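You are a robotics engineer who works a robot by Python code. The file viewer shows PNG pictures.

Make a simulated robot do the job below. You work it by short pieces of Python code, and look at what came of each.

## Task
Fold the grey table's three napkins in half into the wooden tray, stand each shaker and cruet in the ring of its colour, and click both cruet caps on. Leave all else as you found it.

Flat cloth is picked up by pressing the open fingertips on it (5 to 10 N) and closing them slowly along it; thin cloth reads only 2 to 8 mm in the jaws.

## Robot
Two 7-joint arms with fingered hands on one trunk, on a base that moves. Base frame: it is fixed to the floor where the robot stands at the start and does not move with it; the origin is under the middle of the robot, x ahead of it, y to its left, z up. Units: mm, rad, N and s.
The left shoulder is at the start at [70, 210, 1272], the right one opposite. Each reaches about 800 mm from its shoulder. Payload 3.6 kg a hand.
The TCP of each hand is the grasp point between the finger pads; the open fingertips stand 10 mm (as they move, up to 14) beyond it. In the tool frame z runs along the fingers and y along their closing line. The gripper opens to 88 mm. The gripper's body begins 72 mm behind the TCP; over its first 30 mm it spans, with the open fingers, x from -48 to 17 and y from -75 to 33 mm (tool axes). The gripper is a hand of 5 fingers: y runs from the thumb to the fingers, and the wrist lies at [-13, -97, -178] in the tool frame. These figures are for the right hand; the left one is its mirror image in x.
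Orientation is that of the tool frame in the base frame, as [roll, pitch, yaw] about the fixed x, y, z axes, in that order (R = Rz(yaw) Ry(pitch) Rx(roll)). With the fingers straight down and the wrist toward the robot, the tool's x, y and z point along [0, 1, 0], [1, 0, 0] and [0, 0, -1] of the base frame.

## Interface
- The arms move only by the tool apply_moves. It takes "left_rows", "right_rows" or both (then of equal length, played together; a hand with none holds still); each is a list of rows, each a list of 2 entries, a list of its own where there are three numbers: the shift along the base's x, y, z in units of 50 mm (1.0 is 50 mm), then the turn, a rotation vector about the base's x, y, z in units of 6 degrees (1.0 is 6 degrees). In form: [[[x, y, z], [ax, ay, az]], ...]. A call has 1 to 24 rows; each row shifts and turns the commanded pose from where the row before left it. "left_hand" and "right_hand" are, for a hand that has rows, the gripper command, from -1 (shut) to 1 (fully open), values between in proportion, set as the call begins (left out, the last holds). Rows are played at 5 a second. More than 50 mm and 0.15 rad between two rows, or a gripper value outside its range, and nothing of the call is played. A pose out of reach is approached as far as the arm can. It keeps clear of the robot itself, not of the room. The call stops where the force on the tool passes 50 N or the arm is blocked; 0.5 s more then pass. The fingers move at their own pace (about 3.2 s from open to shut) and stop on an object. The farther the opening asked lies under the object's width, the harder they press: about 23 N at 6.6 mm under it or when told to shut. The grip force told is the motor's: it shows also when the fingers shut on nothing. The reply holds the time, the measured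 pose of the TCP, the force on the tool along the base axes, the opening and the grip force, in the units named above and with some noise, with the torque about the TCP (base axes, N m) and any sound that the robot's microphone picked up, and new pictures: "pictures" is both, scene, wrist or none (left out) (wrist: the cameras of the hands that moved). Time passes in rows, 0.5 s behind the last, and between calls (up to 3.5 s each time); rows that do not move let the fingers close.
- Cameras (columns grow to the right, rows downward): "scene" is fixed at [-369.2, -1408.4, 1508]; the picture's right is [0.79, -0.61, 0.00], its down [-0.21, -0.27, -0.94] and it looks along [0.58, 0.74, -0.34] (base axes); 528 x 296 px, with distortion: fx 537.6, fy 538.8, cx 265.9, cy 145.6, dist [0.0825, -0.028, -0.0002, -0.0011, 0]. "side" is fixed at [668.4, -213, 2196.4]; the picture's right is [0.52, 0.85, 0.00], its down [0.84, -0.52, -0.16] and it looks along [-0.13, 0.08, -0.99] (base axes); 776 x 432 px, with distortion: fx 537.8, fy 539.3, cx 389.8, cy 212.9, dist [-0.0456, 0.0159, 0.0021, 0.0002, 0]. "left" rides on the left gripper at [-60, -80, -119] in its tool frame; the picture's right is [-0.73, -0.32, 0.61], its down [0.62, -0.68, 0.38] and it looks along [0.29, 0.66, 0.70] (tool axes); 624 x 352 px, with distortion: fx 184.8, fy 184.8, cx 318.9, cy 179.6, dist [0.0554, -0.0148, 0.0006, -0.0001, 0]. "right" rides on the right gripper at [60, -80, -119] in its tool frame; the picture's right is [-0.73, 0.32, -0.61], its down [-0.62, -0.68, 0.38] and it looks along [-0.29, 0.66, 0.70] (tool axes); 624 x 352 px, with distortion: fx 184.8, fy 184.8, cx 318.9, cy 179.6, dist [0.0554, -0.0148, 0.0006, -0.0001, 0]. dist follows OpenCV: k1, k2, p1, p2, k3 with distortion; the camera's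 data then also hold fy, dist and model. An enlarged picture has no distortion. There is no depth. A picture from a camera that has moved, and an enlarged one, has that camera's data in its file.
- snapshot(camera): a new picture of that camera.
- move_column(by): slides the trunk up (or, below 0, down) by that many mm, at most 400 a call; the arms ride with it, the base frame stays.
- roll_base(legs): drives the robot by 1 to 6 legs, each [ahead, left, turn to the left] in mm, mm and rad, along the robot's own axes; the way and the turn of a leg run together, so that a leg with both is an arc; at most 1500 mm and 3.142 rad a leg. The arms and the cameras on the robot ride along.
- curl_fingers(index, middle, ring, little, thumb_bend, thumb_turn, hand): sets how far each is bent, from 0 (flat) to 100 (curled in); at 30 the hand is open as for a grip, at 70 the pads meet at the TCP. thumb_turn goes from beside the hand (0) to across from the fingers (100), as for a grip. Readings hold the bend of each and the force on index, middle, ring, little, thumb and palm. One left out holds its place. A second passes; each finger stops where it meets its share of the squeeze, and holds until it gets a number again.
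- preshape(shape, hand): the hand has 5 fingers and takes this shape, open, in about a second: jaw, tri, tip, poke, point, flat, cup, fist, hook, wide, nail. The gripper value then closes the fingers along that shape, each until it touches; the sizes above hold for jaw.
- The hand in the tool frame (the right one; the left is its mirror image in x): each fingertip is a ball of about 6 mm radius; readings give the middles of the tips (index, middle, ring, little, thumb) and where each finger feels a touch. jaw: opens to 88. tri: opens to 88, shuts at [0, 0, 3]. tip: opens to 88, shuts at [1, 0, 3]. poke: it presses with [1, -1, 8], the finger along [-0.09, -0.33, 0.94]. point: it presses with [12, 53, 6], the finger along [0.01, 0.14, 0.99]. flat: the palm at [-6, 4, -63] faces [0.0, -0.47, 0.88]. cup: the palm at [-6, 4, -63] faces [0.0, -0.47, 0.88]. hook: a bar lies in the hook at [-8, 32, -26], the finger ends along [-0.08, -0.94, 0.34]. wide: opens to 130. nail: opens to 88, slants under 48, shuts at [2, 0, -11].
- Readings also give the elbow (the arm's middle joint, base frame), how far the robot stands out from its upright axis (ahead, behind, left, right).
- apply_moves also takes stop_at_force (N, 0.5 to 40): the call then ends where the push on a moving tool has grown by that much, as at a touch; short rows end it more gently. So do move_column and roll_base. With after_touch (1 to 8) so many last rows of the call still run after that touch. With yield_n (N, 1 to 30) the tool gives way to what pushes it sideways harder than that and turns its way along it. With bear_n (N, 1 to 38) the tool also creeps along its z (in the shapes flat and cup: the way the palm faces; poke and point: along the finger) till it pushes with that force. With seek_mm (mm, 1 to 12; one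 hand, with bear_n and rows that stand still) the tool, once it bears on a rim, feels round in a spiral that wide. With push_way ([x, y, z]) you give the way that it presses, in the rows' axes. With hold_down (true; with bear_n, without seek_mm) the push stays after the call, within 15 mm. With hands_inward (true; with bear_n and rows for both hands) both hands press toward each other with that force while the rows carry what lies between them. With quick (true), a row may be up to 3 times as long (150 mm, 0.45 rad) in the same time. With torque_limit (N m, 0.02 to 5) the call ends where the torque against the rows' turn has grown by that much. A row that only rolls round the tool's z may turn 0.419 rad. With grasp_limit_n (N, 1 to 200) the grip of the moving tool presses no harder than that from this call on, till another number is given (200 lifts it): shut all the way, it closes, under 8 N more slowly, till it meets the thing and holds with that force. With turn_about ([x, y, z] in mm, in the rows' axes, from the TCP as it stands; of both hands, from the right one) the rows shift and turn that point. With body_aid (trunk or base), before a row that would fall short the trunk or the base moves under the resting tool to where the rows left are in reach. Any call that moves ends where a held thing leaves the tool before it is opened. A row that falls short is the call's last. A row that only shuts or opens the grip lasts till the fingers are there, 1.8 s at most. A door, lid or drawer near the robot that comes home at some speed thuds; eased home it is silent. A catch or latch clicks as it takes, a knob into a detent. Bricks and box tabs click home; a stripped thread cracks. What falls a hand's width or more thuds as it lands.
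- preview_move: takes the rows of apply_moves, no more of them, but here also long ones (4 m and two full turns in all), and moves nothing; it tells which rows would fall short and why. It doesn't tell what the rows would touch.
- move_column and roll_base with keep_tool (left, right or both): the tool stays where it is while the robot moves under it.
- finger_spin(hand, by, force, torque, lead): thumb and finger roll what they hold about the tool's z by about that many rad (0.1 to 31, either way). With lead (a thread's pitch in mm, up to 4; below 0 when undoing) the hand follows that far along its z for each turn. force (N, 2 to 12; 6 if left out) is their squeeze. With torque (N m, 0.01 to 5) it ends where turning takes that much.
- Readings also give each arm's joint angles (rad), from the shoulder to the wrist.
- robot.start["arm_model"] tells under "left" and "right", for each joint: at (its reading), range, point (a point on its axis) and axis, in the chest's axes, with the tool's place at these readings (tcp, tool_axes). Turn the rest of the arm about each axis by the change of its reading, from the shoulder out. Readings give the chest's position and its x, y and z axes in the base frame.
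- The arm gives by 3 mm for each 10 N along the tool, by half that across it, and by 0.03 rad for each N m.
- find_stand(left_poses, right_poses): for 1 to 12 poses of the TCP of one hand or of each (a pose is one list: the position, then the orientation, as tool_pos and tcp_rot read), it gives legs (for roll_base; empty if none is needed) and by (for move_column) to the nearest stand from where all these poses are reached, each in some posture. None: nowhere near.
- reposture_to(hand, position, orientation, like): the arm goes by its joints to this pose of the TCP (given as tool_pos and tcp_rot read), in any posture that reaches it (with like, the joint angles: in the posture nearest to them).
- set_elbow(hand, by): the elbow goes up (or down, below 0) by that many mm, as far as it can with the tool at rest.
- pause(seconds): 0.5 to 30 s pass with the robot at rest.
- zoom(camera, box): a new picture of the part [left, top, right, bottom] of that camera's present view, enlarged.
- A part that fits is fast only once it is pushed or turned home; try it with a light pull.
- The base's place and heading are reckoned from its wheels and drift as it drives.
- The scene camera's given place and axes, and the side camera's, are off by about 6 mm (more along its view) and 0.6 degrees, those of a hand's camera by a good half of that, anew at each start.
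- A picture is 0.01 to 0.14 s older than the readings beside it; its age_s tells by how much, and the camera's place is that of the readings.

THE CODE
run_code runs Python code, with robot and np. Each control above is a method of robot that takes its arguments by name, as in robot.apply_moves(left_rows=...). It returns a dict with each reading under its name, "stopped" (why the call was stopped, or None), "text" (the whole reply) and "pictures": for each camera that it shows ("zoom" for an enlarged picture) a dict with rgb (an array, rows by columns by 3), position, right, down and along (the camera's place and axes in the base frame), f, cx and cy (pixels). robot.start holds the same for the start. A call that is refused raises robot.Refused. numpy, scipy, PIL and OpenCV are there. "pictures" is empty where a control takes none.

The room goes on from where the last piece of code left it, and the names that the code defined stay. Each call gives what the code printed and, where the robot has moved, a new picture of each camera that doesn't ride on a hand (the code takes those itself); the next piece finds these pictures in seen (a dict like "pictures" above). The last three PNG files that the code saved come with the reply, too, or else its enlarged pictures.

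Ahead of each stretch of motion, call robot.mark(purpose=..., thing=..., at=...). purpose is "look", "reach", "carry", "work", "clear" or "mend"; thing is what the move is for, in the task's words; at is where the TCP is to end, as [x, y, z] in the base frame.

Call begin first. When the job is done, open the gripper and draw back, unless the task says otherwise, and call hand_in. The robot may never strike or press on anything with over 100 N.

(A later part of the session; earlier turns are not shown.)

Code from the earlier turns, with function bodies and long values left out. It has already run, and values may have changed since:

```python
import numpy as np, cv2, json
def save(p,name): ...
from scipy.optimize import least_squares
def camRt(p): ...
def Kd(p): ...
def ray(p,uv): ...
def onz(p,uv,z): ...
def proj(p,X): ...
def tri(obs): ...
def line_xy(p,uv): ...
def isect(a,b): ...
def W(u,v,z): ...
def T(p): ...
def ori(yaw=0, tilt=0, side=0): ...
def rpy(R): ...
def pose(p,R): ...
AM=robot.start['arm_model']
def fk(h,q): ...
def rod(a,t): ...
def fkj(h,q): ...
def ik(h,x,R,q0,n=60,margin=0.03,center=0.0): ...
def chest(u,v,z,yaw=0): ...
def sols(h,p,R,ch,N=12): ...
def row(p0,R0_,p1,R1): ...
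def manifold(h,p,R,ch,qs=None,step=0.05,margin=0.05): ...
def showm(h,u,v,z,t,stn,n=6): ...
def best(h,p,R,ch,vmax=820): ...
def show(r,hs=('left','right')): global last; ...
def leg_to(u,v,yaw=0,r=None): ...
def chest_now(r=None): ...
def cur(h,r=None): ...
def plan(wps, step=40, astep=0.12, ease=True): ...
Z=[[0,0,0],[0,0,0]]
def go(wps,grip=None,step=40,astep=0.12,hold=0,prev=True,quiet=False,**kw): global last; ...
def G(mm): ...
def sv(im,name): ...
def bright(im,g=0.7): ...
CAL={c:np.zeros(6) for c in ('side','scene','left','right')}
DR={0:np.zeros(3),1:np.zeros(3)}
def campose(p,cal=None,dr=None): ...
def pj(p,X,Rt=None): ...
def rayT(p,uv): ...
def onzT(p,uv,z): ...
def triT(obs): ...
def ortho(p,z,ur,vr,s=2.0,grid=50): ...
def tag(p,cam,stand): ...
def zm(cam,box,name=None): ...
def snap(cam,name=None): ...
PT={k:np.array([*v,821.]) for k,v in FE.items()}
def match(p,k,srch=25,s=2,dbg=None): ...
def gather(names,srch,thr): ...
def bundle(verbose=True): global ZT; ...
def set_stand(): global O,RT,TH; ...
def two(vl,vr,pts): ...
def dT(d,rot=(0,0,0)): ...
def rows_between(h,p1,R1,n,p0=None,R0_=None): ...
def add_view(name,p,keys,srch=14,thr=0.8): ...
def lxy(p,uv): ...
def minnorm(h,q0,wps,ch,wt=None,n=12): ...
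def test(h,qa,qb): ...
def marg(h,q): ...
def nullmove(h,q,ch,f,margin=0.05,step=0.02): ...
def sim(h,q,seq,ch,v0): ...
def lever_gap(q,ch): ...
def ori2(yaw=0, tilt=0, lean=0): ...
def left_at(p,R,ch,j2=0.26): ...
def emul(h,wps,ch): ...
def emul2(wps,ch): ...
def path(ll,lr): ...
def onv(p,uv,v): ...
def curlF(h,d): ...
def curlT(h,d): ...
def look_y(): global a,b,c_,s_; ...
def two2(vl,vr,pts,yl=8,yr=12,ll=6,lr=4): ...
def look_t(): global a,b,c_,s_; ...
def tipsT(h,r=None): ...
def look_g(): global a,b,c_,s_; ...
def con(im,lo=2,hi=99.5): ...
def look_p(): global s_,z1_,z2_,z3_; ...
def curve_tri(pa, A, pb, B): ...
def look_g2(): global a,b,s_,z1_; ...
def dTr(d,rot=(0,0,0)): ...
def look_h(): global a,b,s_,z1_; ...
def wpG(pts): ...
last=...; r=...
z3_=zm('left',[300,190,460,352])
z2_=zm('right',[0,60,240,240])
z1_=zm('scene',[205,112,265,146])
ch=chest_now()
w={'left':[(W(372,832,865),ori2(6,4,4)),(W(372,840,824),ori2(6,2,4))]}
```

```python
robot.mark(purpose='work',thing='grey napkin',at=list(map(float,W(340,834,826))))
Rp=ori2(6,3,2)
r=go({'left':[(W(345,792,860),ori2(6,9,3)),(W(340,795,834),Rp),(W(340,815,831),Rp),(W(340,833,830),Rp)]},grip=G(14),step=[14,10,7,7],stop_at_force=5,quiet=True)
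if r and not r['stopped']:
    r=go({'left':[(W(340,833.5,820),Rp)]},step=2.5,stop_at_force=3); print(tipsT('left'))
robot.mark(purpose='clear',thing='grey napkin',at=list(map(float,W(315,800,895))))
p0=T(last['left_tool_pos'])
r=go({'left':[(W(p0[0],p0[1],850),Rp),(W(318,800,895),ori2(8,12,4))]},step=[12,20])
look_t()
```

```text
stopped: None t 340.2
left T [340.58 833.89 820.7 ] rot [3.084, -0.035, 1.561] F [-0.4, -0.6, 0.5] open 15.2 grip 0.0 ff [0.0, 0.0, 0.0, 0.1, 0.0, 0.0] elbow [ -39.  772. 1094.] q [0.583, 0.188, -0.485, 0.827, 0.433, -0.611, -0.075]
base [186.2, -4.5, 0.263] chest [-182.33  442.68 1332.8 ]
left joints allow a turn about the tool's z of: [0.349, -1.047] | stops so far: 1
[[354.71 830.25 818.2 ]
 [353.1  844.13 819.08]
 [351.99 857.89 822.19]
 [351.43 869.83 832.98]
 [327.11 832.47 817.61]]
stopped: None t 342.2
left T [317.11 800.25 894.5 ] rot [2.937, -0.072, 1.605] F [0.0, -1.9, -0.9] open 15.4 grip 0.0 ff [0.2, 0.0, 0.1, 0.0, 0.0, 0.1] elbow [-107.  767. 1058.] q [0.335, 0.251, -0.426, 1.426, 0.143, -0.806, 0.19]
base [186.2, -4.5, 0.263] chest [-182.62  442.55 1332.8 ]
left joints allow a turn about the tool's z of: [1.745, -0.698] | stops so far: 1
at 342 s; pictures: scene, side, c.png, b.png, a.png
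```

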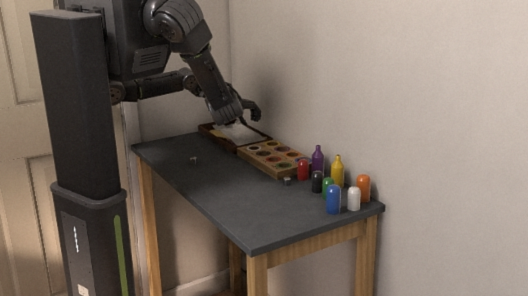

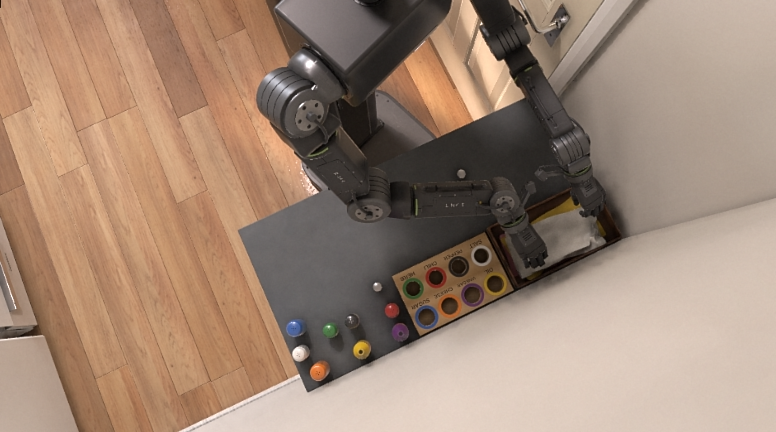

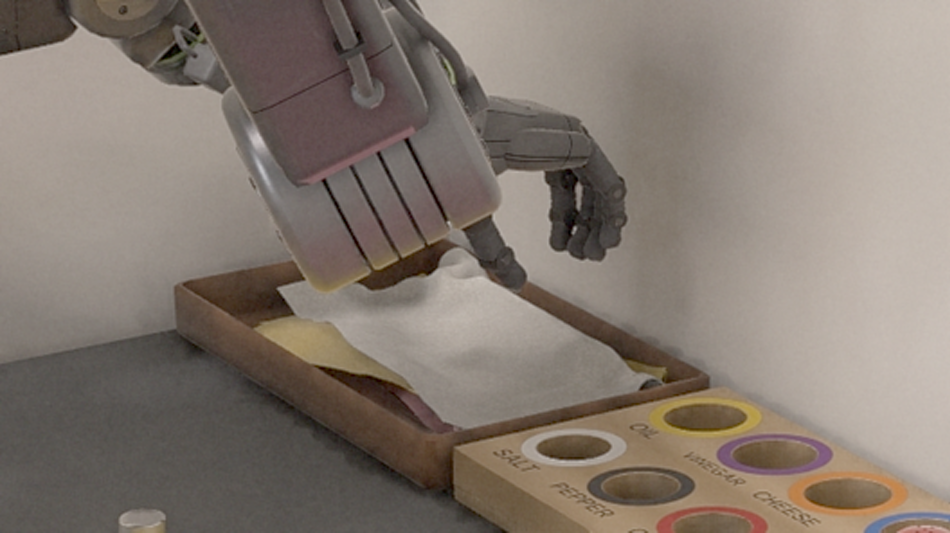

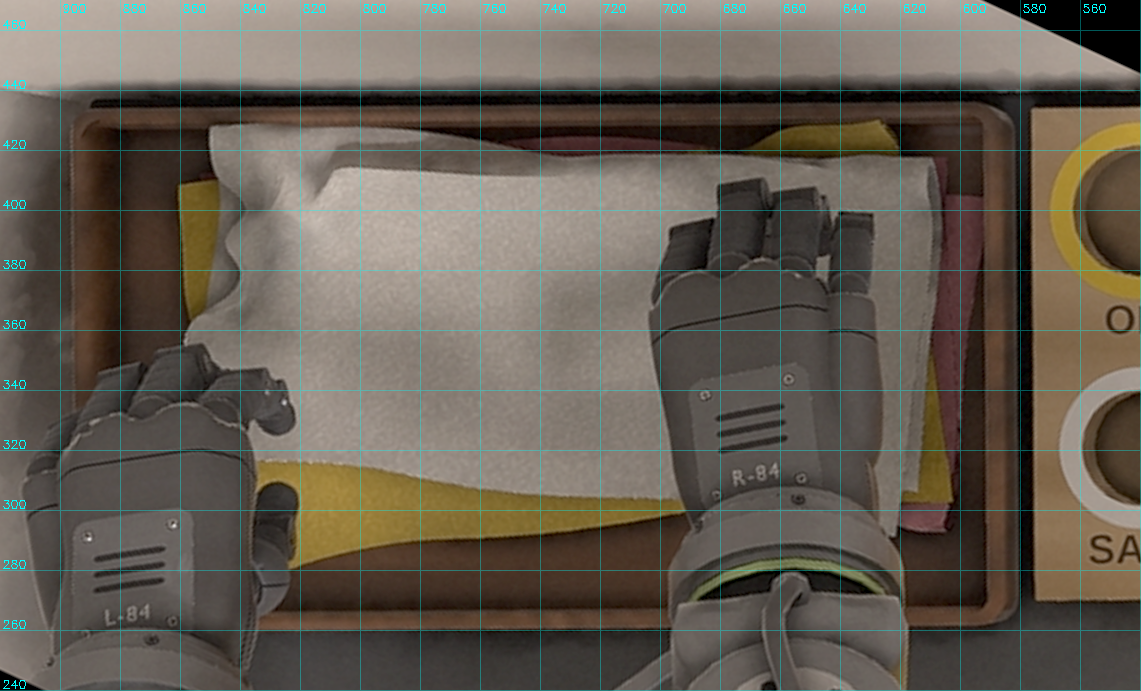

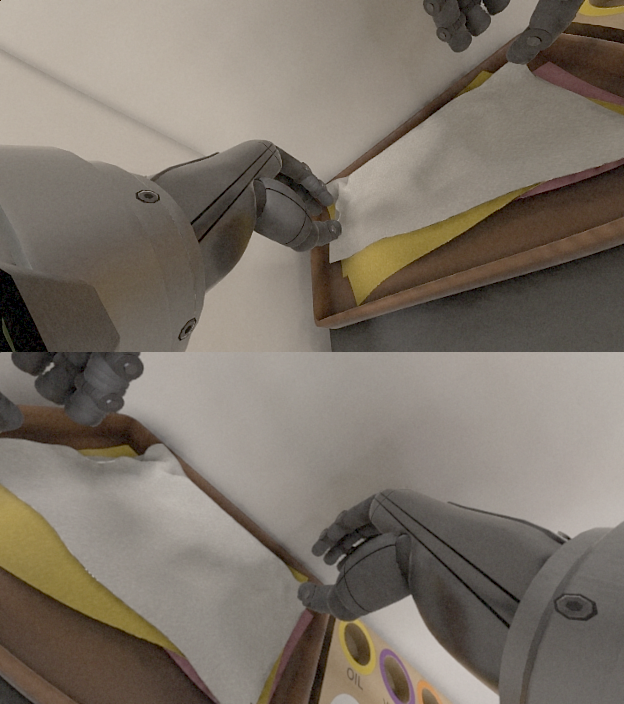

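```python
S1=zm('side',[275,270,425,395],'S1'); sv(cv2.resize(bright(S1['rgb'],.7),None,fx=2,fy=2,interpolation=cv2.INTER_CUBIC),'a.png')
C1=zm('scene',[275,138,385,222],'C1'); sv(cv2.resize(bright(C1['rgb'],.7),None,fx=2.6,fy=2.6,interpolation=cv2.INTER_CUBIC),'b.png')
S2=zm('side',[385,228,520,340],'S2'); sv(cv2.resize(bright(S2['rgb'],.7),None,fx=2,fy=2,interpolation=cv2.INTER_CUBIC),'c.png')
print(S1['rgb'].shape,C1['rgb'].shape); print({k:np.round(v,1) for k,v in PT.items() if k[0]=='r'}); print(CAL,DR)
```

```text
Traceback (most recent call last):
  File "code166", line 1, in <module>
    S1=zm('side',[275,270,425,395],'S1'); sv(cv2.resize(bright(S1['rgb'],.7),None,fx=2,fy=2,interpolation=cv2.INTER_CUBIC),'a.png')
  File "code18", line 54, in zm
    if name: save(p,name)
             ~~~~^^^^^^^^
  File "code1", line 8, in save
    Image.fromarray(np.asarray(p['rgb']).astype(np.uint8)).save(name)
    ~~~~~~~~~~~~~~~~~~~~~~~~~~~~~~~~~~~~~~~~~~~~~~~~~~~~~~~~~~~^^^^^^
ValueError: unknown file extension:
at 342 s; pictures: 857_zoom.png
```

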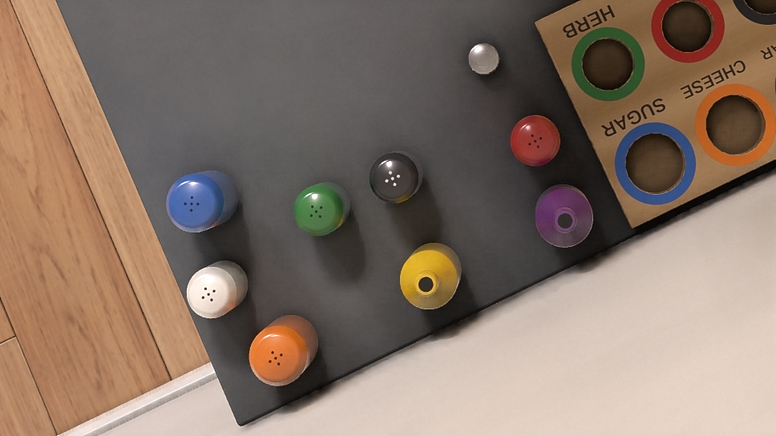

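```python
S1=zm('side',[275,272,425,392]); sv(cv2.resize(bright(S1['rgb'],.7),None,fx=2,fy=2,interpolation=cv2.INTER_CUBIC),'a.png')
C1=zm('scene',[275,138,385,222]); sv(cv2.resize(bright(C1['rgb'],.7),None,fx=3,fy=3,interpolation=cv2.INTER_CUBIC),'b.png')
S2=zm('side',[385,228,520,340]); sv(cv2.resize(bright(S2['rgb'],.7),None,fx=2,fy=2,interpolation=cv2.INTER_CUBIC),'c.png')
print(S1['rgb'].shape,C1['rgb'].shape); print({k:np.round(v,1) for k,v in PT.items() if k[0]=='r'}); print(CAL,DR); print(list(PT))
```

```text
(436, 776, 3) (296, 528, 3)
{'r_green': array([322.4, 345.3, 829.5]), 'r_red': array([322.1, 408.5, 829.5]), 'r_black': array([321.1, 472.5, 829.5]), 'r_white': array([321.2, 537.3, 829.5]), 'r_yellow': array([398.9, 537.2, 829.5]), 'r_purple': array([399.6, 473.3, 829.5]), 'r_orange': array([400.2, 409.4, 829.5]), 'r_blue': array([400.5, 345.6, 829.5])}
{'side': array([ 0.27, -0.73,  4.44, -1.63,  1.78,  3.4 ]), 'scene': array([ -1.97,   2.65,   5.72,  12.71,   1.68, -12.01]), 'left': array([-1.71, -0.71, -5.31, -3.43,  3.13,  5.17]), 'right': array([ 0.38,  0.32,  8.11,  4.72,  0.11, -2.9 ])} {0: array([0., 0., 0.]), 1: array([-0.17,  0.15, -0.78]), 2: array([-1.35,  2.85,  4.83]), 3: array([-3.46,  1.24,  4.3 ]), 4: array([-6.19,  1.43,  2.99]), 5: array([-6.25,  3.53,  3.17])}
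['pNR', 'pNL', 'pFL', 'pFR', 'yNR', 'yFL', 'yFR', 'yNL', 'gNL', 'gNR', 'gFR', 'gFL', 'r_green', 'r_red', 'r_black', 'r_white', 'r_yellow', 'r_purple', 'r_orange', 'r_blue']
at 342 s; pictures: a.png, b.png, c.png
```

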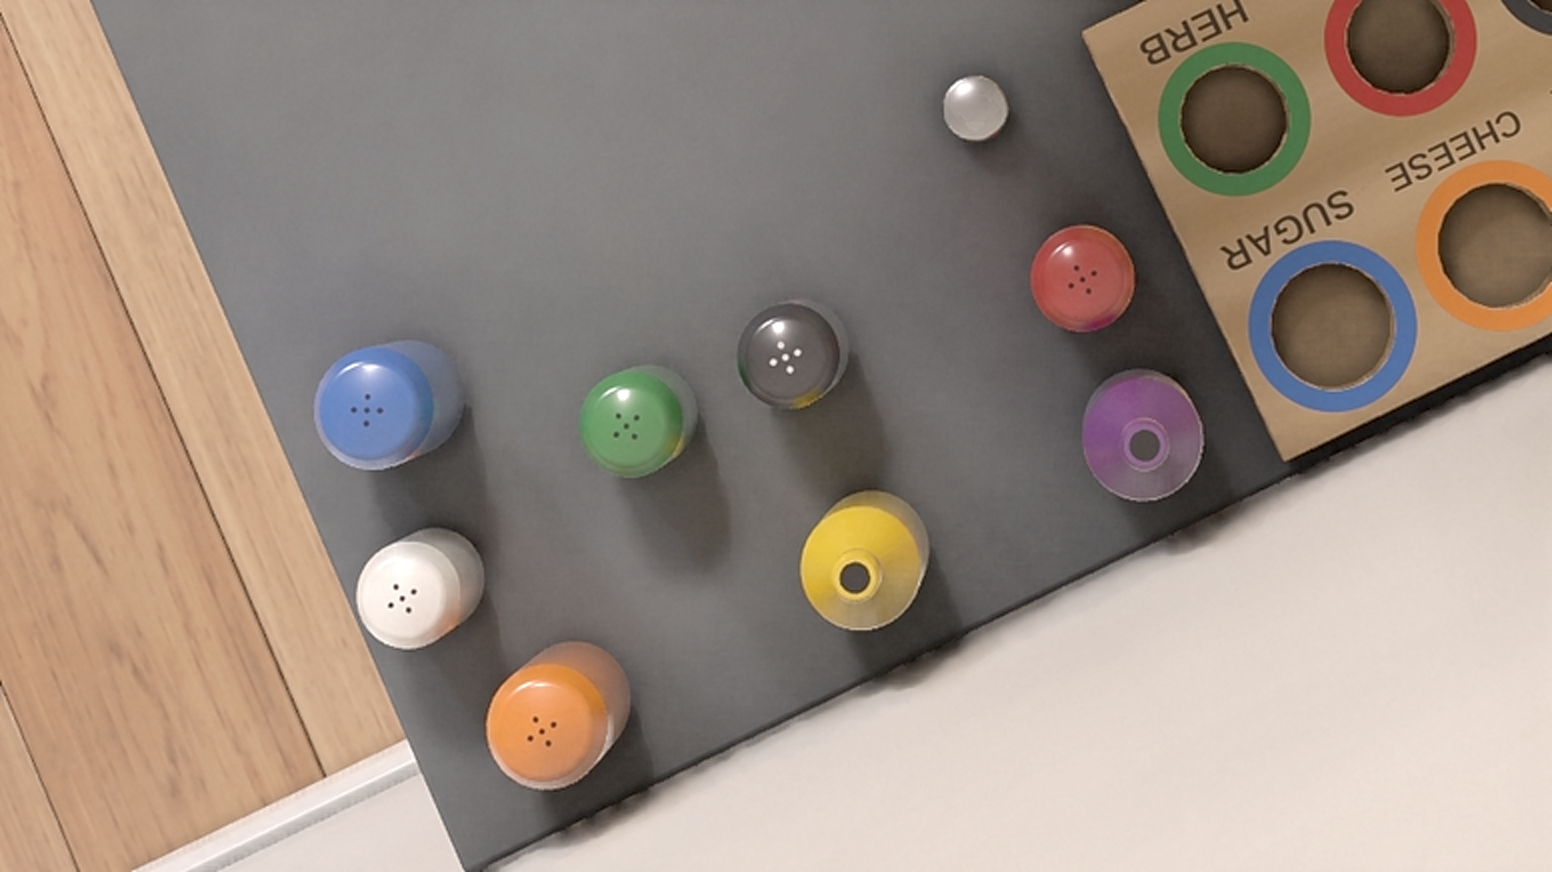

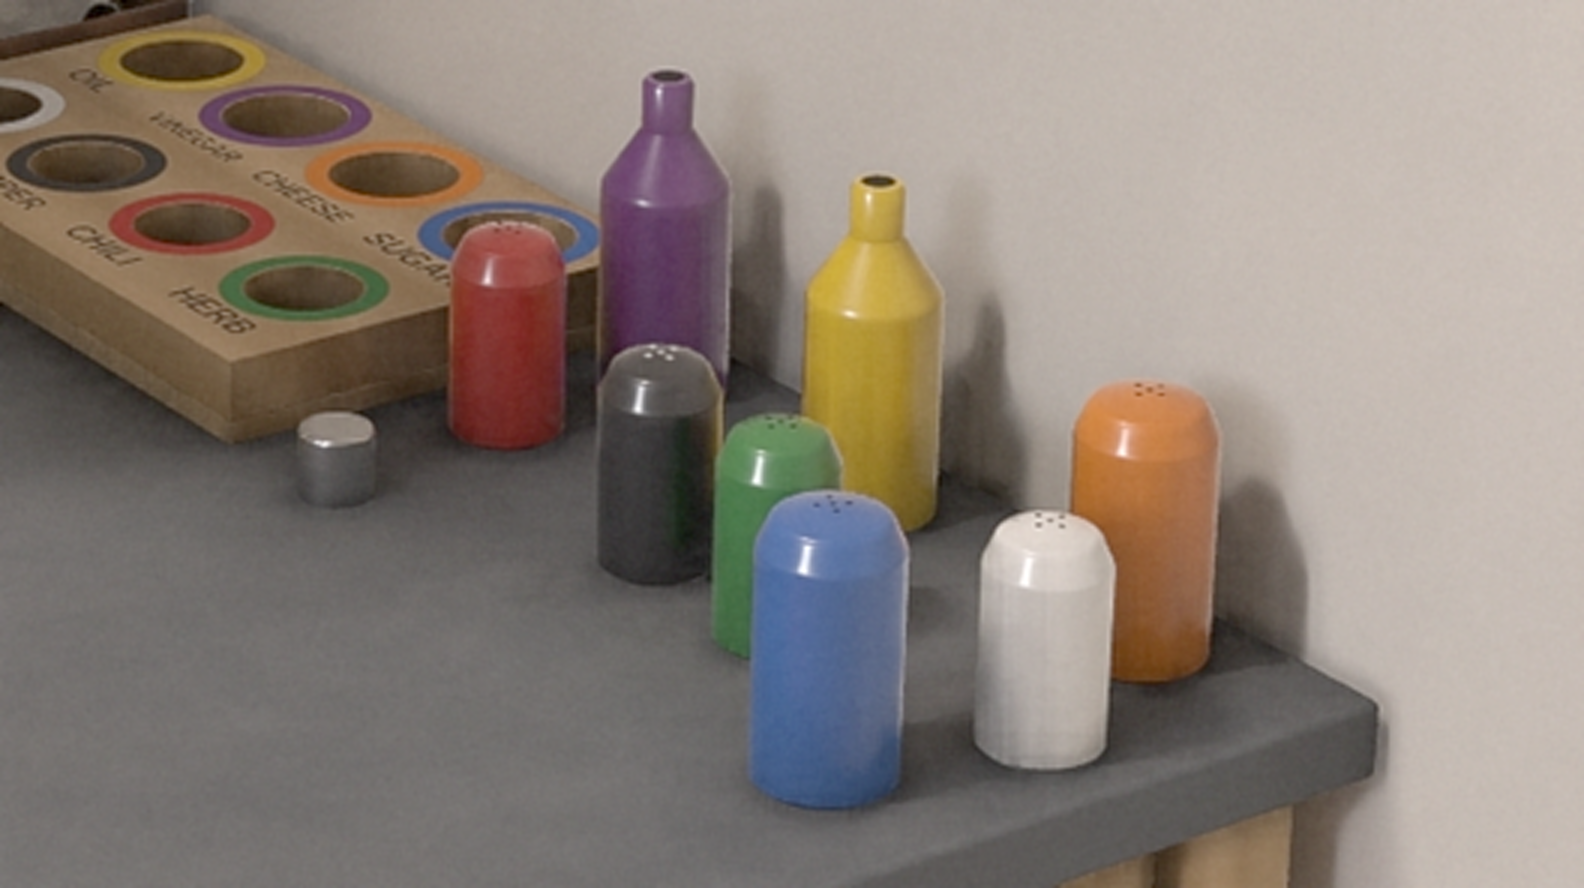

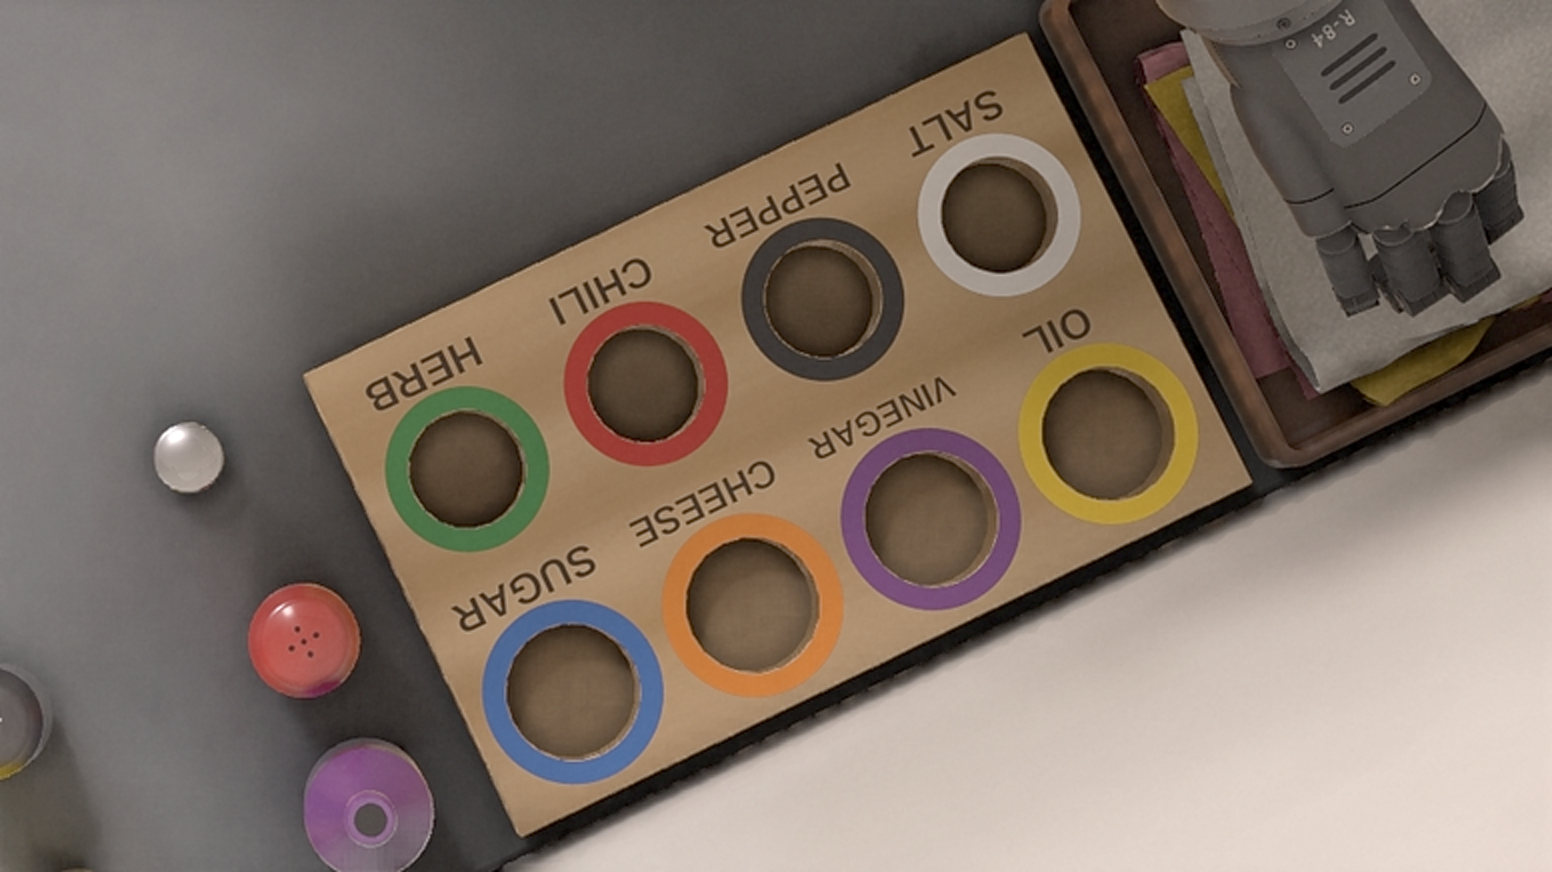

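```python
TP={'blue':((367,410),(835,503)),'white':((402,598),(1051,520)),'orange':((542,731),(1150,390)),'green':((626,426),(781,421)),'black':((786,357),(660,353)),'red':((1082,279),(506,231)),'yellow':((854,578),(878,181)),'purple':((1145,445),(668,77)),'cap1':((976,107),(336,427))}
OB={}
for k,(s,c) in TP.items():
    X,e=triT([(S1,(np.array(s)+.5)/2-.5),(C1,(np.array(c)+.5)/3-.5)]); OB[k]=X; print(k,X.round(1),e.round(2),'h',round(X[2]-801,1))
def px(p,uv,s): return (np.array(uv,float)+.5)/s-.5
# widths from the scene view
for k,(l,r_,y) in {'blue':(752,906,680),'white':(977,1112,660),'orange':(1072,1218,500),'black':(597,721,440),'red':(448,566,350),'yellow':(805,943,350),'purple':(599,731,250),'cap1':(297,377,460)}.items():
    ds=[]
    for x in (l,r_):
        t,d=rayT(C1,px(C1,(x,y),3)); n=np.array([-d[1],d[0]])/np.hypot(d[0],d[1]); ds.append(n@(OB[k][:2]-t[:2]))
    print(k,np.round(ds,1),'dia',round(abs(ds[0]-ds[1]),1))
for k,(l,r_,y) in {'yellow':(851,904,210),'purple':(642,694,105)}.items():
    ds=[]
    for x in (l,r_):
        t,d=rayT(C1,px(C1,(x,y),3)); n=np.array([-d[1],d[0]])/np.hypot(d[0],d[1]); ds.append(n@(OB[k][:2]-t[:2]))
    print('neck',k,np.round(ds,1))
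def zat(p,uv,c,rad):
    t,d=rayT(p,uv); h=np.hypot(d[0],d[1]); L=((c[:2]-t[:2])@d[:2]/h-rad)/h; return (t+d*L)[2]
for k,rad,pts in (('blue',21,[(830,581),(826,808)]),('white',18,[(1046,588),(1041,770)]),('orange',21,[(1146,463),(1142,682)]),('red',18,[(507,288),(505,448)]),('yellow',21,[(874,320)]),('yellow',8,[(877,241)]),('purple',21,[(665,208)]),('purple',8,[(668,134)]),('cap1',11.5,[(336,446),(336,507)])):
    print(k,[round(zat(C1,px(C1,q,3),OB[k],rad)-801,1) for q in pts])
# rings: radial edges in the rectified side view
from scipy.ndimage import map_coordinates
def ringfit(p,c,rr,z=829.5):
    im=p['rgb'].astype(float); pts=[]
    for a_ in np.linspace(0,2*np.pi,72,endpoint=False):
        rs=np.arange(rr-2.5,rr+2.5,0.1); X=np.c_[c[0]+rs*np.cos(a_),c[1]+rs*np.sin(a_),np.full(len(rs),z)]; uv=pj(p,X)
        col=np.stack([map_coordinates(im[...,i],[uv[:,1],uv[:,0]],order=1) for i in range(3)],1); col=col/ (col.sum(1,keepdims=True)**0.7)
        g=np.linalg.norm(col[6:]-col[:-6],axis=1); i=g.argmax(); pts.append(X[i+3,:2])
    pts=np.array(pts); s=least_squares(lambda x:np.linalg.norm(pts-x[:2],axis=1)-x[2],np.r_[c[:2],rr],loss='soft_l1',f_scale=0.2); return s.x,np.median(np.abs(s.fun))
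for k in PT:
    if k[0]=='r':
        big=PT[k][0]>360
        o,e1=ringfit(S2,PT[k],30 if big else 27); i_,e2=ringfit(S2,PT[k],22.3 if big else 19.3); print(k,o.round(2),i_.round(2),round(e1,2),round(e2,2))
```

```text
blue [288.5  42.2 881.1] [0.13 0.13] h 80.1
white [348.9  26.3 867.2] [0.07 0.07] h 66.2
orange [406.4  53.7 881. ] [0.18 0.18] h 80.0
green [329.  116.1 867.3] [0.13 0.13] h 66.3
black [330.7 173.7 866.6] [0.22 0.22] h 65.6
red [348.8 274.4 866. ] [0.43 0.43] h 65.0
yellow [403.2 168.2 905.2] [0.32 0.32] h 104.2
purple [404.8 270.7 904.8] [0.11 0.11] h 103.8
cap1 [281.1 265.1 821.9] [0.11 0.11] h 20.9
blue [-19.9  20.3] dia 40.2
white [-17.7  17.7] dia 35.4
orange [-19.5  19.7] dia 39.3
black [-17.5  17.6] dia 35.1
red [-17.4  18. ] dia 35.5
yellow [-19.5  20.1] dia 39.6
purple [-19.8  20.2] dia 40.0
cap1 [-11.4  12.2] dia 23.6
neck yellow [-7.7  7.4]
neck purple [-7.7  7.9]
blue [np.float64(67.6), np.float64(2.2)]
white [np.float64(54.9), np.float64(1.7)]
orange [np.float64(67.5), np.float64(2.2)]
red [np.float64(54.0), np.float64(2.1)]
yellow [np.float64(69.8)]
yellow [np.float64(88.8)]
purple [np.float64(69.7)]
purple [np.float64(88.5)]
cap1 [np.float64(19.9), np.float64(0.3)]
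r_green [322.32 344.74  26.38] [322.36 344.31  18.16] 0.09 0.11
r_red [321.89 408.85  26.4 ] [321.96 407.89  17.9 ] 0.1 0.22
r_black [321.37 472.75  26.39] [321.3  473.27  18.78] 0.09 0.28
r_white [320.94 536.86  26.55] [320.97 537.03  18.79] 0.09 0.12
r_yellow [399.01 537.53  29.36] [399.15 537.48  21.29] 0.13 0.13
r_purple [399.43 473.41  28.91] [399.94 473.5   21.25] 0.1 0.25
r_orange [399.92 409.47  29.13] [400.31 409.44  21.31] 0.09 0.34
r_blue [400.36 345.37  28.83] [401.04 345.58  21.31] 0.08 0.24
at 342 s; pictures: none, as the robot has not moved
```

```python
HOLE={'green':(322.3,344.7),'red':(321.85,408.8),'black':(321.4,472.8),'white':(320.95,536.9),'blue':(400.35,345.4),'orange':(399.9,409.45),'purple':(399.45,473.45),'yellow':(399.0,537.5)}
GZ={'blue':56,'orange':56,'purple':58,'yellow':58,'white':44,'black':44,'red':44,'green':44}
RAD={k:(20 if k in('blue','orange','purple','yellow') else 17.7) for k in GZ}
print('flange axis (tool):',AM['right'].keys())
q=np.array(last['right_joint angles']); x,R,pts,J=fkj('right',q); print((R.T@J[3:,6]).round(2),[ (R.T@(p-x)).round() for p in pts[4:]])
def seq(ch,Rf,Rn_pick,Rn_place):
    w=[];names=[]
    for k in ('blue','orange','purple','yellow','white','black','red','green'):
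        Ra,Rb=(Rf,Rf) if RAD[k]==20 else (Rn_pick,Rn_place)
        o=OB[k]; h=HOLE[k]; z=801+GZ[k]
        w+=[(W(o[0],o[1],z+100),Ra),(W(o[0],o[1],z),Ra),(W(o[0],o[1],z+100),Ra),(W(h[0],h[1],z+100),Rb),(W(h[0],h[1],z+8),Rb),(W(h[0],h[1],z+100),Rb)]; names+=[k+s for s in ('^','p','^','^h','h','^h')]
    return w,names
Rf=ori2(80,0,-40)
for st in [(-185,300,1392,0),(-185,300,1330,0),(-260,230,1392,22),(-260,230,1330,22),(-220,260,1360,12),(-260,200,1330,10)]:
    ch=chest(*st); w,nm=seq(ch,Rf,ori2(30,0,-10),ori2(30,0,-10))
    s,e,q0=best('right',w[0][0],w[0][1],ch,vmax=2000)
    if q0 is None: print(st,'none'); continue
    o=minnorm('right',q0,w,ch,n=5); mg=[marg('right',q) for q,e,err in o]; er=[err for q,e,err in o]
    i=int(np.argmin(mg)); print(st,'min margin %.2f at %s'%(mg[i],nm[i]),o[i][0].round(2),'maxerr %.1f'%max(er),nm[int(np.argmax(er))],'J4',min(q[3] for q,_,_ in o).round(2),max(q[3] for q,_,_ in o).round(2),'J6',max(abs(q[5]) for q,_,_ in o).round(2),'q0',q0.round(2))
```

```text
flange axis (tool): dict_keys(['at', 'range', 'point', 'axis', 'slides', 'tcp', 'tool_axes', 'A', 'P', 'lo', 'hi'])
[0.  0.6 0.8] [array([-179., -194., -226.]), array([ -13.,  -97., -178.]), array([ -13.,  -64., -134.])]
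(-185, 300, 1392, 0) min margin 0.00 at purpleh [ 1.44 -0.33 -2.57  0.13  2.86  0.41 -1.86] maxerr 639.1 whitep J4 0.13 1.75 J6 0.71 q0 [-0.09  0.73 -0.26  1.75  1.18 -0.64 -1.6 ]
(-185, 300, 1330, 0) min margin 0.00 at yellowh [ 1.21 -0.39 -2.57  0.68 -0.29 -0.27  1.64] maxerr 1005.7 white^h J4 0.51 1.93 J6 1.41 q0 [-0.1   0.78 -0.16  1.93  1.11 -0.78 -1.43]
(-260, 230, 1392, 22) min margin 0.00 at blackh [ 1.15 -0.36 -2.57  0.38  1.87 -0.36  1.22] maxerr 419.8 redp J4 0.08 1.79 J6 0.88 q0 [-0.22  1.17 -0.45  1.79  0.38 -0.18 -0.3 ]
(-260, 230, 1330, 22) min margin 0.00 at white^ [ 1.37 -0.2  -2.57  0.28  1.73 -0.77  0.38] maxerr 405.0 whitep J4 0.19 1.97 J6 1.23 q0 [-0.39  1.33 -0.24  1.97  0.41 -0.25 -0.18]
(-220, 260, 1360, 12) min margin 0.00 at yellow^h [ 1.42 -0.3  -2.57  0.18  1.22  0.13  0.54] maxerr 852.2 whitep J4 0.16 1.9 J6 0.82 q0 [-0.28  0.63  0.08  1.9   1.03 -0.76 -1.47]
(-260, 200, 1330, 10) min margin 0.00 at orange^h [ 1.17 -0.26 -2.57  0.06  2.86 -0.36 -1.93] maxerr 1449.3 yellowh J4 0.06 1.88 J6 1.16 q0 [ 0.06  0.77 -0.33  1.88  0.82 -0.72 -1.05]
at 342 s; pictures: none, as the robot has not moved
```

```python
q=np.array(last['right_joint angles']); x,R,pts,J=fkj('right',q); print(np.round(pts,0)); print(AM['right']['lo'],AM['right']['hi'])
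for j4 in (0.1,0.5,0.8,1.0,1.5,2.0,2.4):
    qq=q.copy(); qq[3]=j4; P=fkj('right',qq)[2]; print(j4,np.linalg.norm(P[5]-P[1]).round())
def dist_sw(h,p,R,ch):
    wl=np.array([-13 if h=='right' else 13,-97,-178.]); sh=ch[0]+ch[1]@np.array(fkj(h,np.array(last[h+'_joint angles']))[2][1]); return np.linalg.norm(p+R@wl-sh)
for st in [(-185,300,1392,0),(-185,300,1300,0),(-150,300,1300,0),(-150,300,1300,10),(-185,260,1300,22),(-150,280,1270,15)]:
    ch=chest(*st); out=[]
    for k in ('blue','orange','yellow'):
        out+=[dist_sw('right',W(*OB[k][:2],857),Rf,ch),dist_sw('right',W(*HOLE[k],865),Rf,ch)]
    for k in ('white',):
        out+=[dist_sw('right',W(*OB[k][:2],845),ori2(30,0,-10),ch),dist_sw('right',W(*HOLE[k],853),ori2(30,0,-10),ch)]
    print(st,np.round(out))
s0=snap('side'); sv(ortho(s0,0,(-900,500),(-700,1000),0.6,grid=100),'a.png')
c0_=zm('scene',[0,0,300,296]); sv(cv2.resize(bright(c0_['rgb'],.6),None,fx=2.4,fy=2.4,interpolation=cv2.INTER_CUBIC),'b.png')
```

```text
[[  68. -141.    0.]
 [  68. -209.    0.]
 [ 110. -215.  -81.]
 [ 227. -207. -263.]
 [ 299. -148. -293.]
 [ 434.   -4. -300.]
 [ 479.  -11. -331.]]
[-1.15 -0.4  -2.57  0.03 -2.86 -1.41 -3.  ] [2.97 2.57 2.57 2.51 2.86 1.41 3.  ]
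0.1 600.0
0.5 594.0
0.8 573.0
1.0 553.0
1.5 477.0
2.0 372.0
2.4 271.0
(-185, 300, 1392, 0) [501. 580. 574. 602. 560. 663. 534. 648.]
(-185, 300, 1300, 0) [433. 524. 515. 548. 500. 615. 475. 602.]
(-150, 300, 1300, 0) [410. 497. 488. 523. 472. 593. 448. 583.]
(-150, 300, 1300, 10) [395. 467. 466. 493. 446. 562. 426. 554.]
(-185, 260, 1300, 22) [388. 470. 460. 497. 443. 570. 420. 563.]
(-150, 280, 1270, 15) [359. 441. 433. 469. 413. 545. 392. 539.]
at 342 s; pictures: a.png, b.png
```

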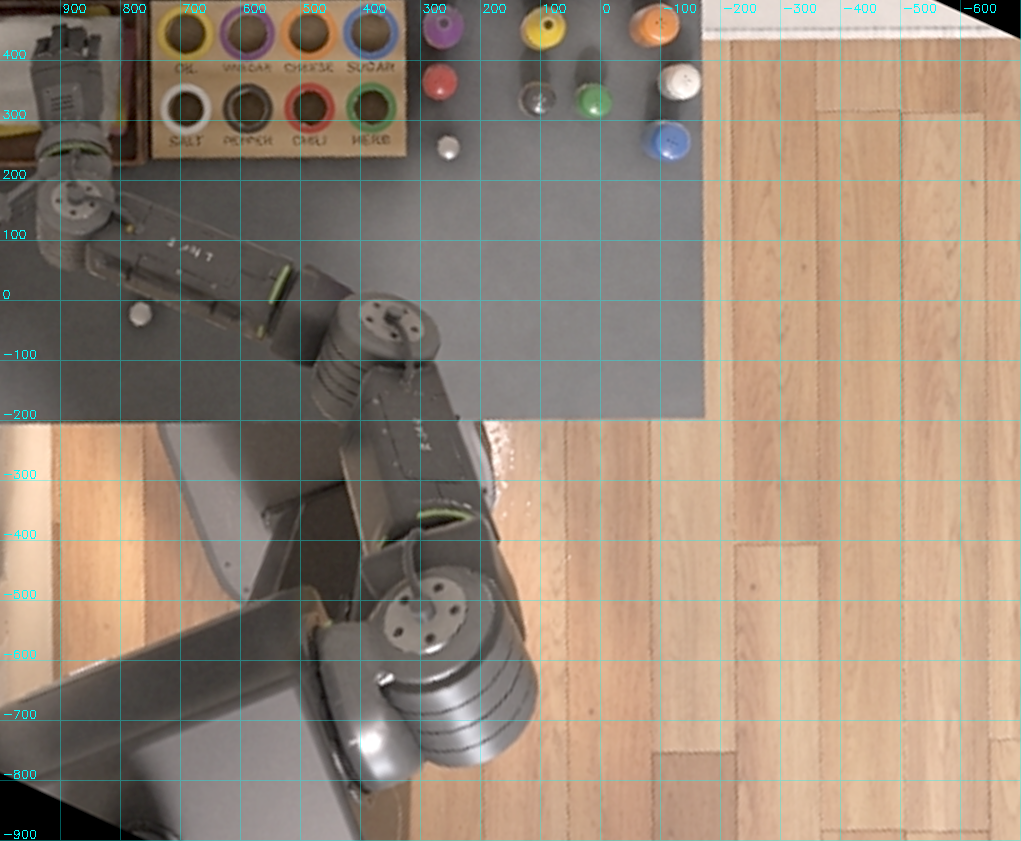

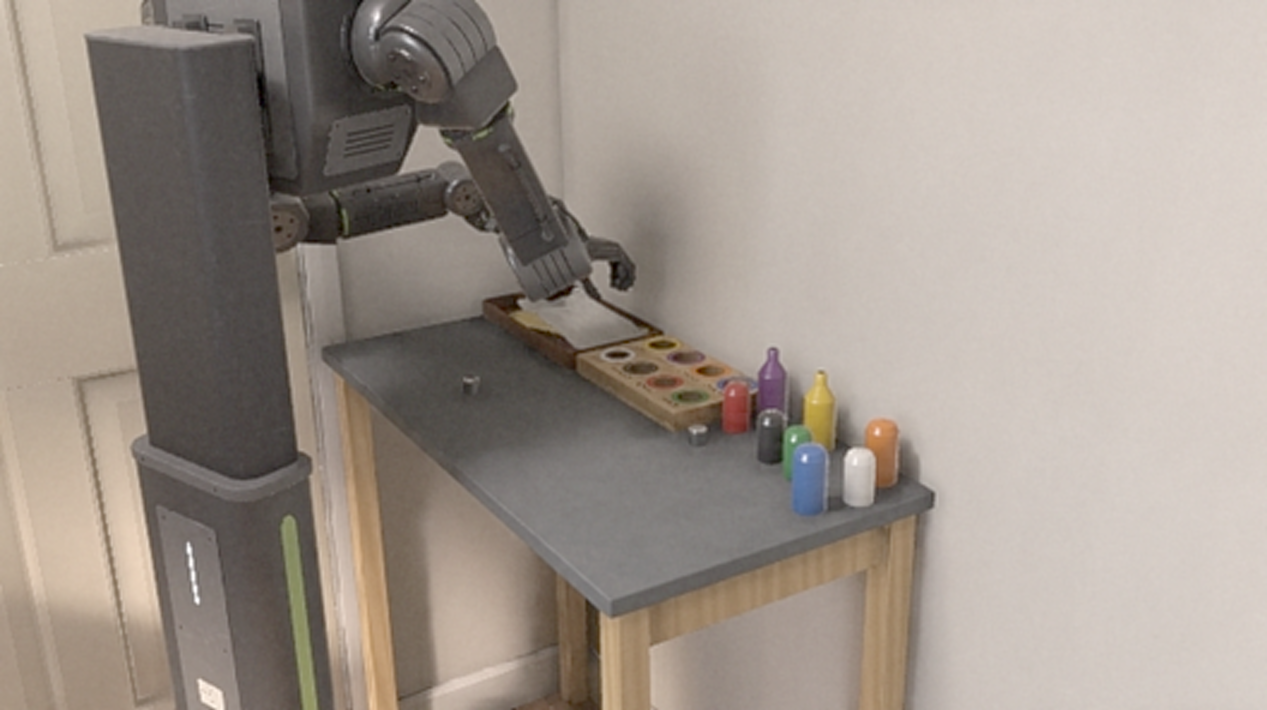

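```python
c0,Rc0=chest_now(); print(T(c0))
def test(ch,Rfp,Rfh,Rnp,Rnh,verbose=False,q0=None):
    w=[];nm=[]
    for k in ('blue','orange','purple','yellow','white','black','red','green'):
        Ra,Rb=(Rfp,Rfh) if RAD[k]==20 else (Rnp,Rnh)
        o=OB[k]; h=HOLE[k]; z=801+GZ[k]
        w+=[(W(o[0],o[1],z+90),Ra),(W(o[0],o[1],z),Ra),(W(o[0],o[1],z+90),Ra),(W(h[0],h[1],z+90),Rb),(W(h[0],h[1],z+8),Rb),(W(h[0],h[1],z+90),Rb)]; nm+=[k+s for s in ('^','p','^','^h','h','^h')]
    q0=np.array(last['right_joint angles']) if q0 is None else q0
    o=minnorm('right',q0,[(W(300,500,960),ori2(35,5,-15))]+w,ch,n=6)[1:]; mg=[marg('right',q) for q,e,err in o]; er=[err for q,e,err in o]
    i=int(np.argmin(mg)); print('min margin %.2f at %s'%(mg[i],nm[i]),o[i][0].round(2),'maxerr %.1f'%max(er),nm[int(np.argmax(er))],'J4',min(q[3] for q,_,_ in o).round(2),max(q[3] for q,_,_ in o).round(2),'J6',max(abs(q[5]) for q,_,_ in o).round(2))
    if verbose:
        for n_,(q,e,err) in zip(nm,o):
            if n_[-1] in 'ph' and n_[-2]!='^': print('  ',n_,q.round(2),e.round())
    return w,nm,o
for dz in (0,-50,40):
    ch=(c0+np.array([0,0,dz]),Rc0)
    for yp,yh,ln in ((80,80,-40),(75,75,-45),(70,70,-50)):
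        print(dz,yp,ln,end=' '); test(ch,ori2(yp,0,ln),ori2(yh,0,ln),ori2(10,0,0),ori2(20,0,0),verbose=(dz==0 and yp==80))
```

```text
[-182.62  442.55 1332.8 ]
0 80 -40 min margin 0.00 at whitep [ 2.97  1.43 -2.57  1.78 -1.06  0.38  2.69] maxerr 684.4 whitep J4 0.99 2.37 J6 1.13
   bluep [-0.1   1.48 -1.19  1.37 -2.14 -0.71  2.49] [  74.   -6. 1277.]
   blueh [ 0.44  1.02 -1.15  1.61 -0.09 -0.29  0.28] [ 131.   76. 1173.]
   orangep [-0.11  1.13 -0.44  0.99 -0.31  0.6   0.32] [  67.   24. 1190.]
   orangeh [ 0.68  0.9  -1.42  1.59 -0.16 -0.43  0.46] [ 166.  116. 1171.]
   purplep [ 0.33  1.13 -1.07  1.53 -0.45 -0.1   0.66] [ 114.   49. 1192.]
   purpleh [ 0.78  0.75 -1.51  1.53 -0.11 -0.53  0.46] [ 187.  162. 1161.]
   yellowp [-0.19  1.05 -0.33  1.38 -0.9   0.28  0.86] [  52.   29. 1171.]
   yellowh [ 0.79  0.57 -1.47  1.42 -0.04 -0.59  0.37] [ 192.  214. 1143.]
   whitep [ 2.97  1.43 -2.57  1.78 -1.06  0.38  2.69] [ 101.    6. 1388.]
   whiteh [ 2.46  2.57 -2.57  2.33 -1.97  1.01  2.69] [-103.   55. 1124.]
   blackp [ 2.72  2.57 -2.57  1.62 -2.    1.    2.69] [ -49.   76. 1097.]
   blackh [ 2.6   2.57 -2.57  2.16 -1.92  1.13  2.69] [ -75.   66. 1108.]
   redp [ 2.71  2.57 -2.57  1.74 -1.9   1.05  2.69] [ -52.   75. 1098.]
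   redh [ 2.52  2.57 -2.57  2.12 -1.9   1.01  2.69] [ -93.   59. 1118.]
   greenp [ 2.74  2.57 -2.57  1.54 -2.08  0.95  2.7 ] [ -45.   78. 1095.]
   greenh [ 2.12  2.57 -2.54  2.27 -1.96  0.61  2.89] [-162.   31. 1184.]
0 75 -45 min margin 0.00 at whiteh [ 1.38  0.4  -2.57  1.57  2.86  0.72 -0.43] maxerr 806.3 red^ J4 1.09 2.48 J6 1.41
0 70 -50 min margin 0.00 at orange^h [ 1.75 -0.4   2.57  1.75 -2.85  1.41 -1.01] maxerr 219.7 orange^h J4 1.09 2.05 J6 1.41
-50 80 -40 min margin 0.10 at white^h [ 1.08  0.67 -1.54  1.92  0.47 -1.31  1.43] maxerr 0.0 white^h J4 1.21 2.18 J6 1.31
-50 75 -45 min margin 0.06 at white^h [ 0.97  0.66 -1.41  1.92  0.43 -1.35  1.35] maxerr 0.2 yellowp J4 1.3 2.18 J6 1.35
-50 70 -50 min margin 0.05 at white^h [ 0.93  0.65 -1.36  1.92  0.41 -1.36  1.32] maxerr 0.0 white^h J4 1.37 2.18 J6 1.36
40 80 -40 min margin 0.00 at white^ [ 1.52  1.58 -2.49  1.47 -1.53 -0.03  3.  ] maxerr 637.1 green^ J4 0.74 1.96 J6 1.41
40 75 -45 min margin 0.00 at yellow^h [ 2.97 -0.4  -2.57  1.7   2.86  1.41 -0.61] maxerr 868.5 white^ J4 0.86 2.39 J6 1.41
40 70 -50 min margin 0.00 at white^ [-1.15  1.57  0.56  1.47 -0.52 -0.02  2.23] maxerr 191.0 white^ J4 0.94 1.96 J6 0.93
at 342 s; pictures: none, as the robot has not moved
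```

```python
def test2(ch,Rf,Rn,verbose=False):
    w=[];nm=[]
    for k in ('blue','orange','purple','yellow','white','black','red','green'):
        Ra=Rf if RAD[k]==20 else Rn
        o=OB[k]; h=HOLE[k]; z=801+GZ[k]
        w+=[(W(o[0]-20,o[1],z+80),Ra),(W(o[0],o[1],z),Ra),(W(o[0]-10,o[1],z+80),Ra),(W(h[0],h[1],z+80),Ra),(W(h[0],h[1],z+8),Ra),(W(h[0],h[1],z+80),Ra)]; nm+=[k+s for s in ('^','p','^','^h','h','^h')]
    # elbow kept near the controller's habit: start from a middling posture
    q0,_=ik('right',ch[1].T@(w[3][0]-ch[0]),ch[1].T@w[3][1],[0.6,0.5,-1.1,1.6,-0.2,-0.7,0.5])
    if q0 is None: print('no start'); return
    o=minnorm('right',q0,w,ch,n=6); Q=np.array([q for q,e,err in o]); mg=[marg('right',q) for q in Q]; er=[err for q,e,err in o]
    i=int(np.argmin(mg)); print('marg %.2f %s'%(mg[i],nm[i]),'err %.1f'%max(er),'lo',Q.min(0).round(2),'hi',Q.max(0).round(2))
    if verbose:
        for n_,(q,e,err) in zip(nm,o):
            if n_[-1] in 'ph' and n_[-2]!='^': print('  ',n_,q.round(2),e.round())
Rf=ori2(82,0,-33); Rn=ori2(50,0,-15)
for st in [(-183,442,1280,22),(-183,442,1230,22),(-183,340,1280,22),(-183,340,1240,22),(-183,280,1260,22),(-150,330,1280,10),(-150,300,1260,10),(-183,300,1240,15)]:
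    print(st,end=' '); test2(chest(*st),Rf,Rn)
```

```text
(-183, 442, 1280, 22) marg 0.00 black^h err 96.1 lo [-1.11  0.26 -2.28  1.14 -1.26 -1.34 -2.14] hi [1.33 2.57 0.78 2.17 1.48 0.65 2.31]
(-183, 442, 1230, 22) marg 0.00 orangep err 177.5 lo [-1.15  0.89 -2.57  1.38  0.32 -0.69 -2.48] hi [1.88 2.57 0.64 2.26 2.86 0.69 0.46]
(-183, 340, 1280, 22) marg 0.00 orange^ err 847.0 lo [-0.62 -0.37 -2.46  0.69 -2.86 -1.41 -2.04] hi [2.97 1.99 2.57 2.08 2.47 1.04 3.  ]
(-183, 340, 1240, 22) marg 0.00 orange^h err 482.4 lo [-1.15  0.9  -2.08  1.58  0.4  -0.83 -2.37] hi [1.15 2.57 1.02 2.28 2.86 1.41 0.09]
(-183, 280, 1260, 22) marg 0.00 orange^h err 165.3 lo [-1.15  0.11 -2.54  1.11 -1.24 -1.14 -1.6 ] hi [1.6  2.57 0.61 2.25 2.86 0.61 1.57]
(-150, 330, 1280, 10) marg 0.04 red^h err 0.1 lo [-0.44 -0.12 -1.27  1.13 -0.06 -1.38 -1.66] hi [0.69 1.73 0.   2.19 1.62 0.07 0.26]
(-150, 300, 1260, 10) marg 0.05 orange^ err 9.3 lo [ 0.71 -0.09 -2.52  1.06 -0.56 -1.17 -1.82] hi [ 1.89  1.71 -1.45  2.25  2.26 -0.07  1.01]
(-183, 300, 1240, 15) marg 0.06 black^h err 0.6 lo [ 0.35  0.01 -2.48  1.09 -0.91 -1.36 -1.58] hi [ 1.64  1.81 -1.01  2.22  1.94 -0.02  1.26]
at 342 s; pictures: none, as the robot has not moved
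```

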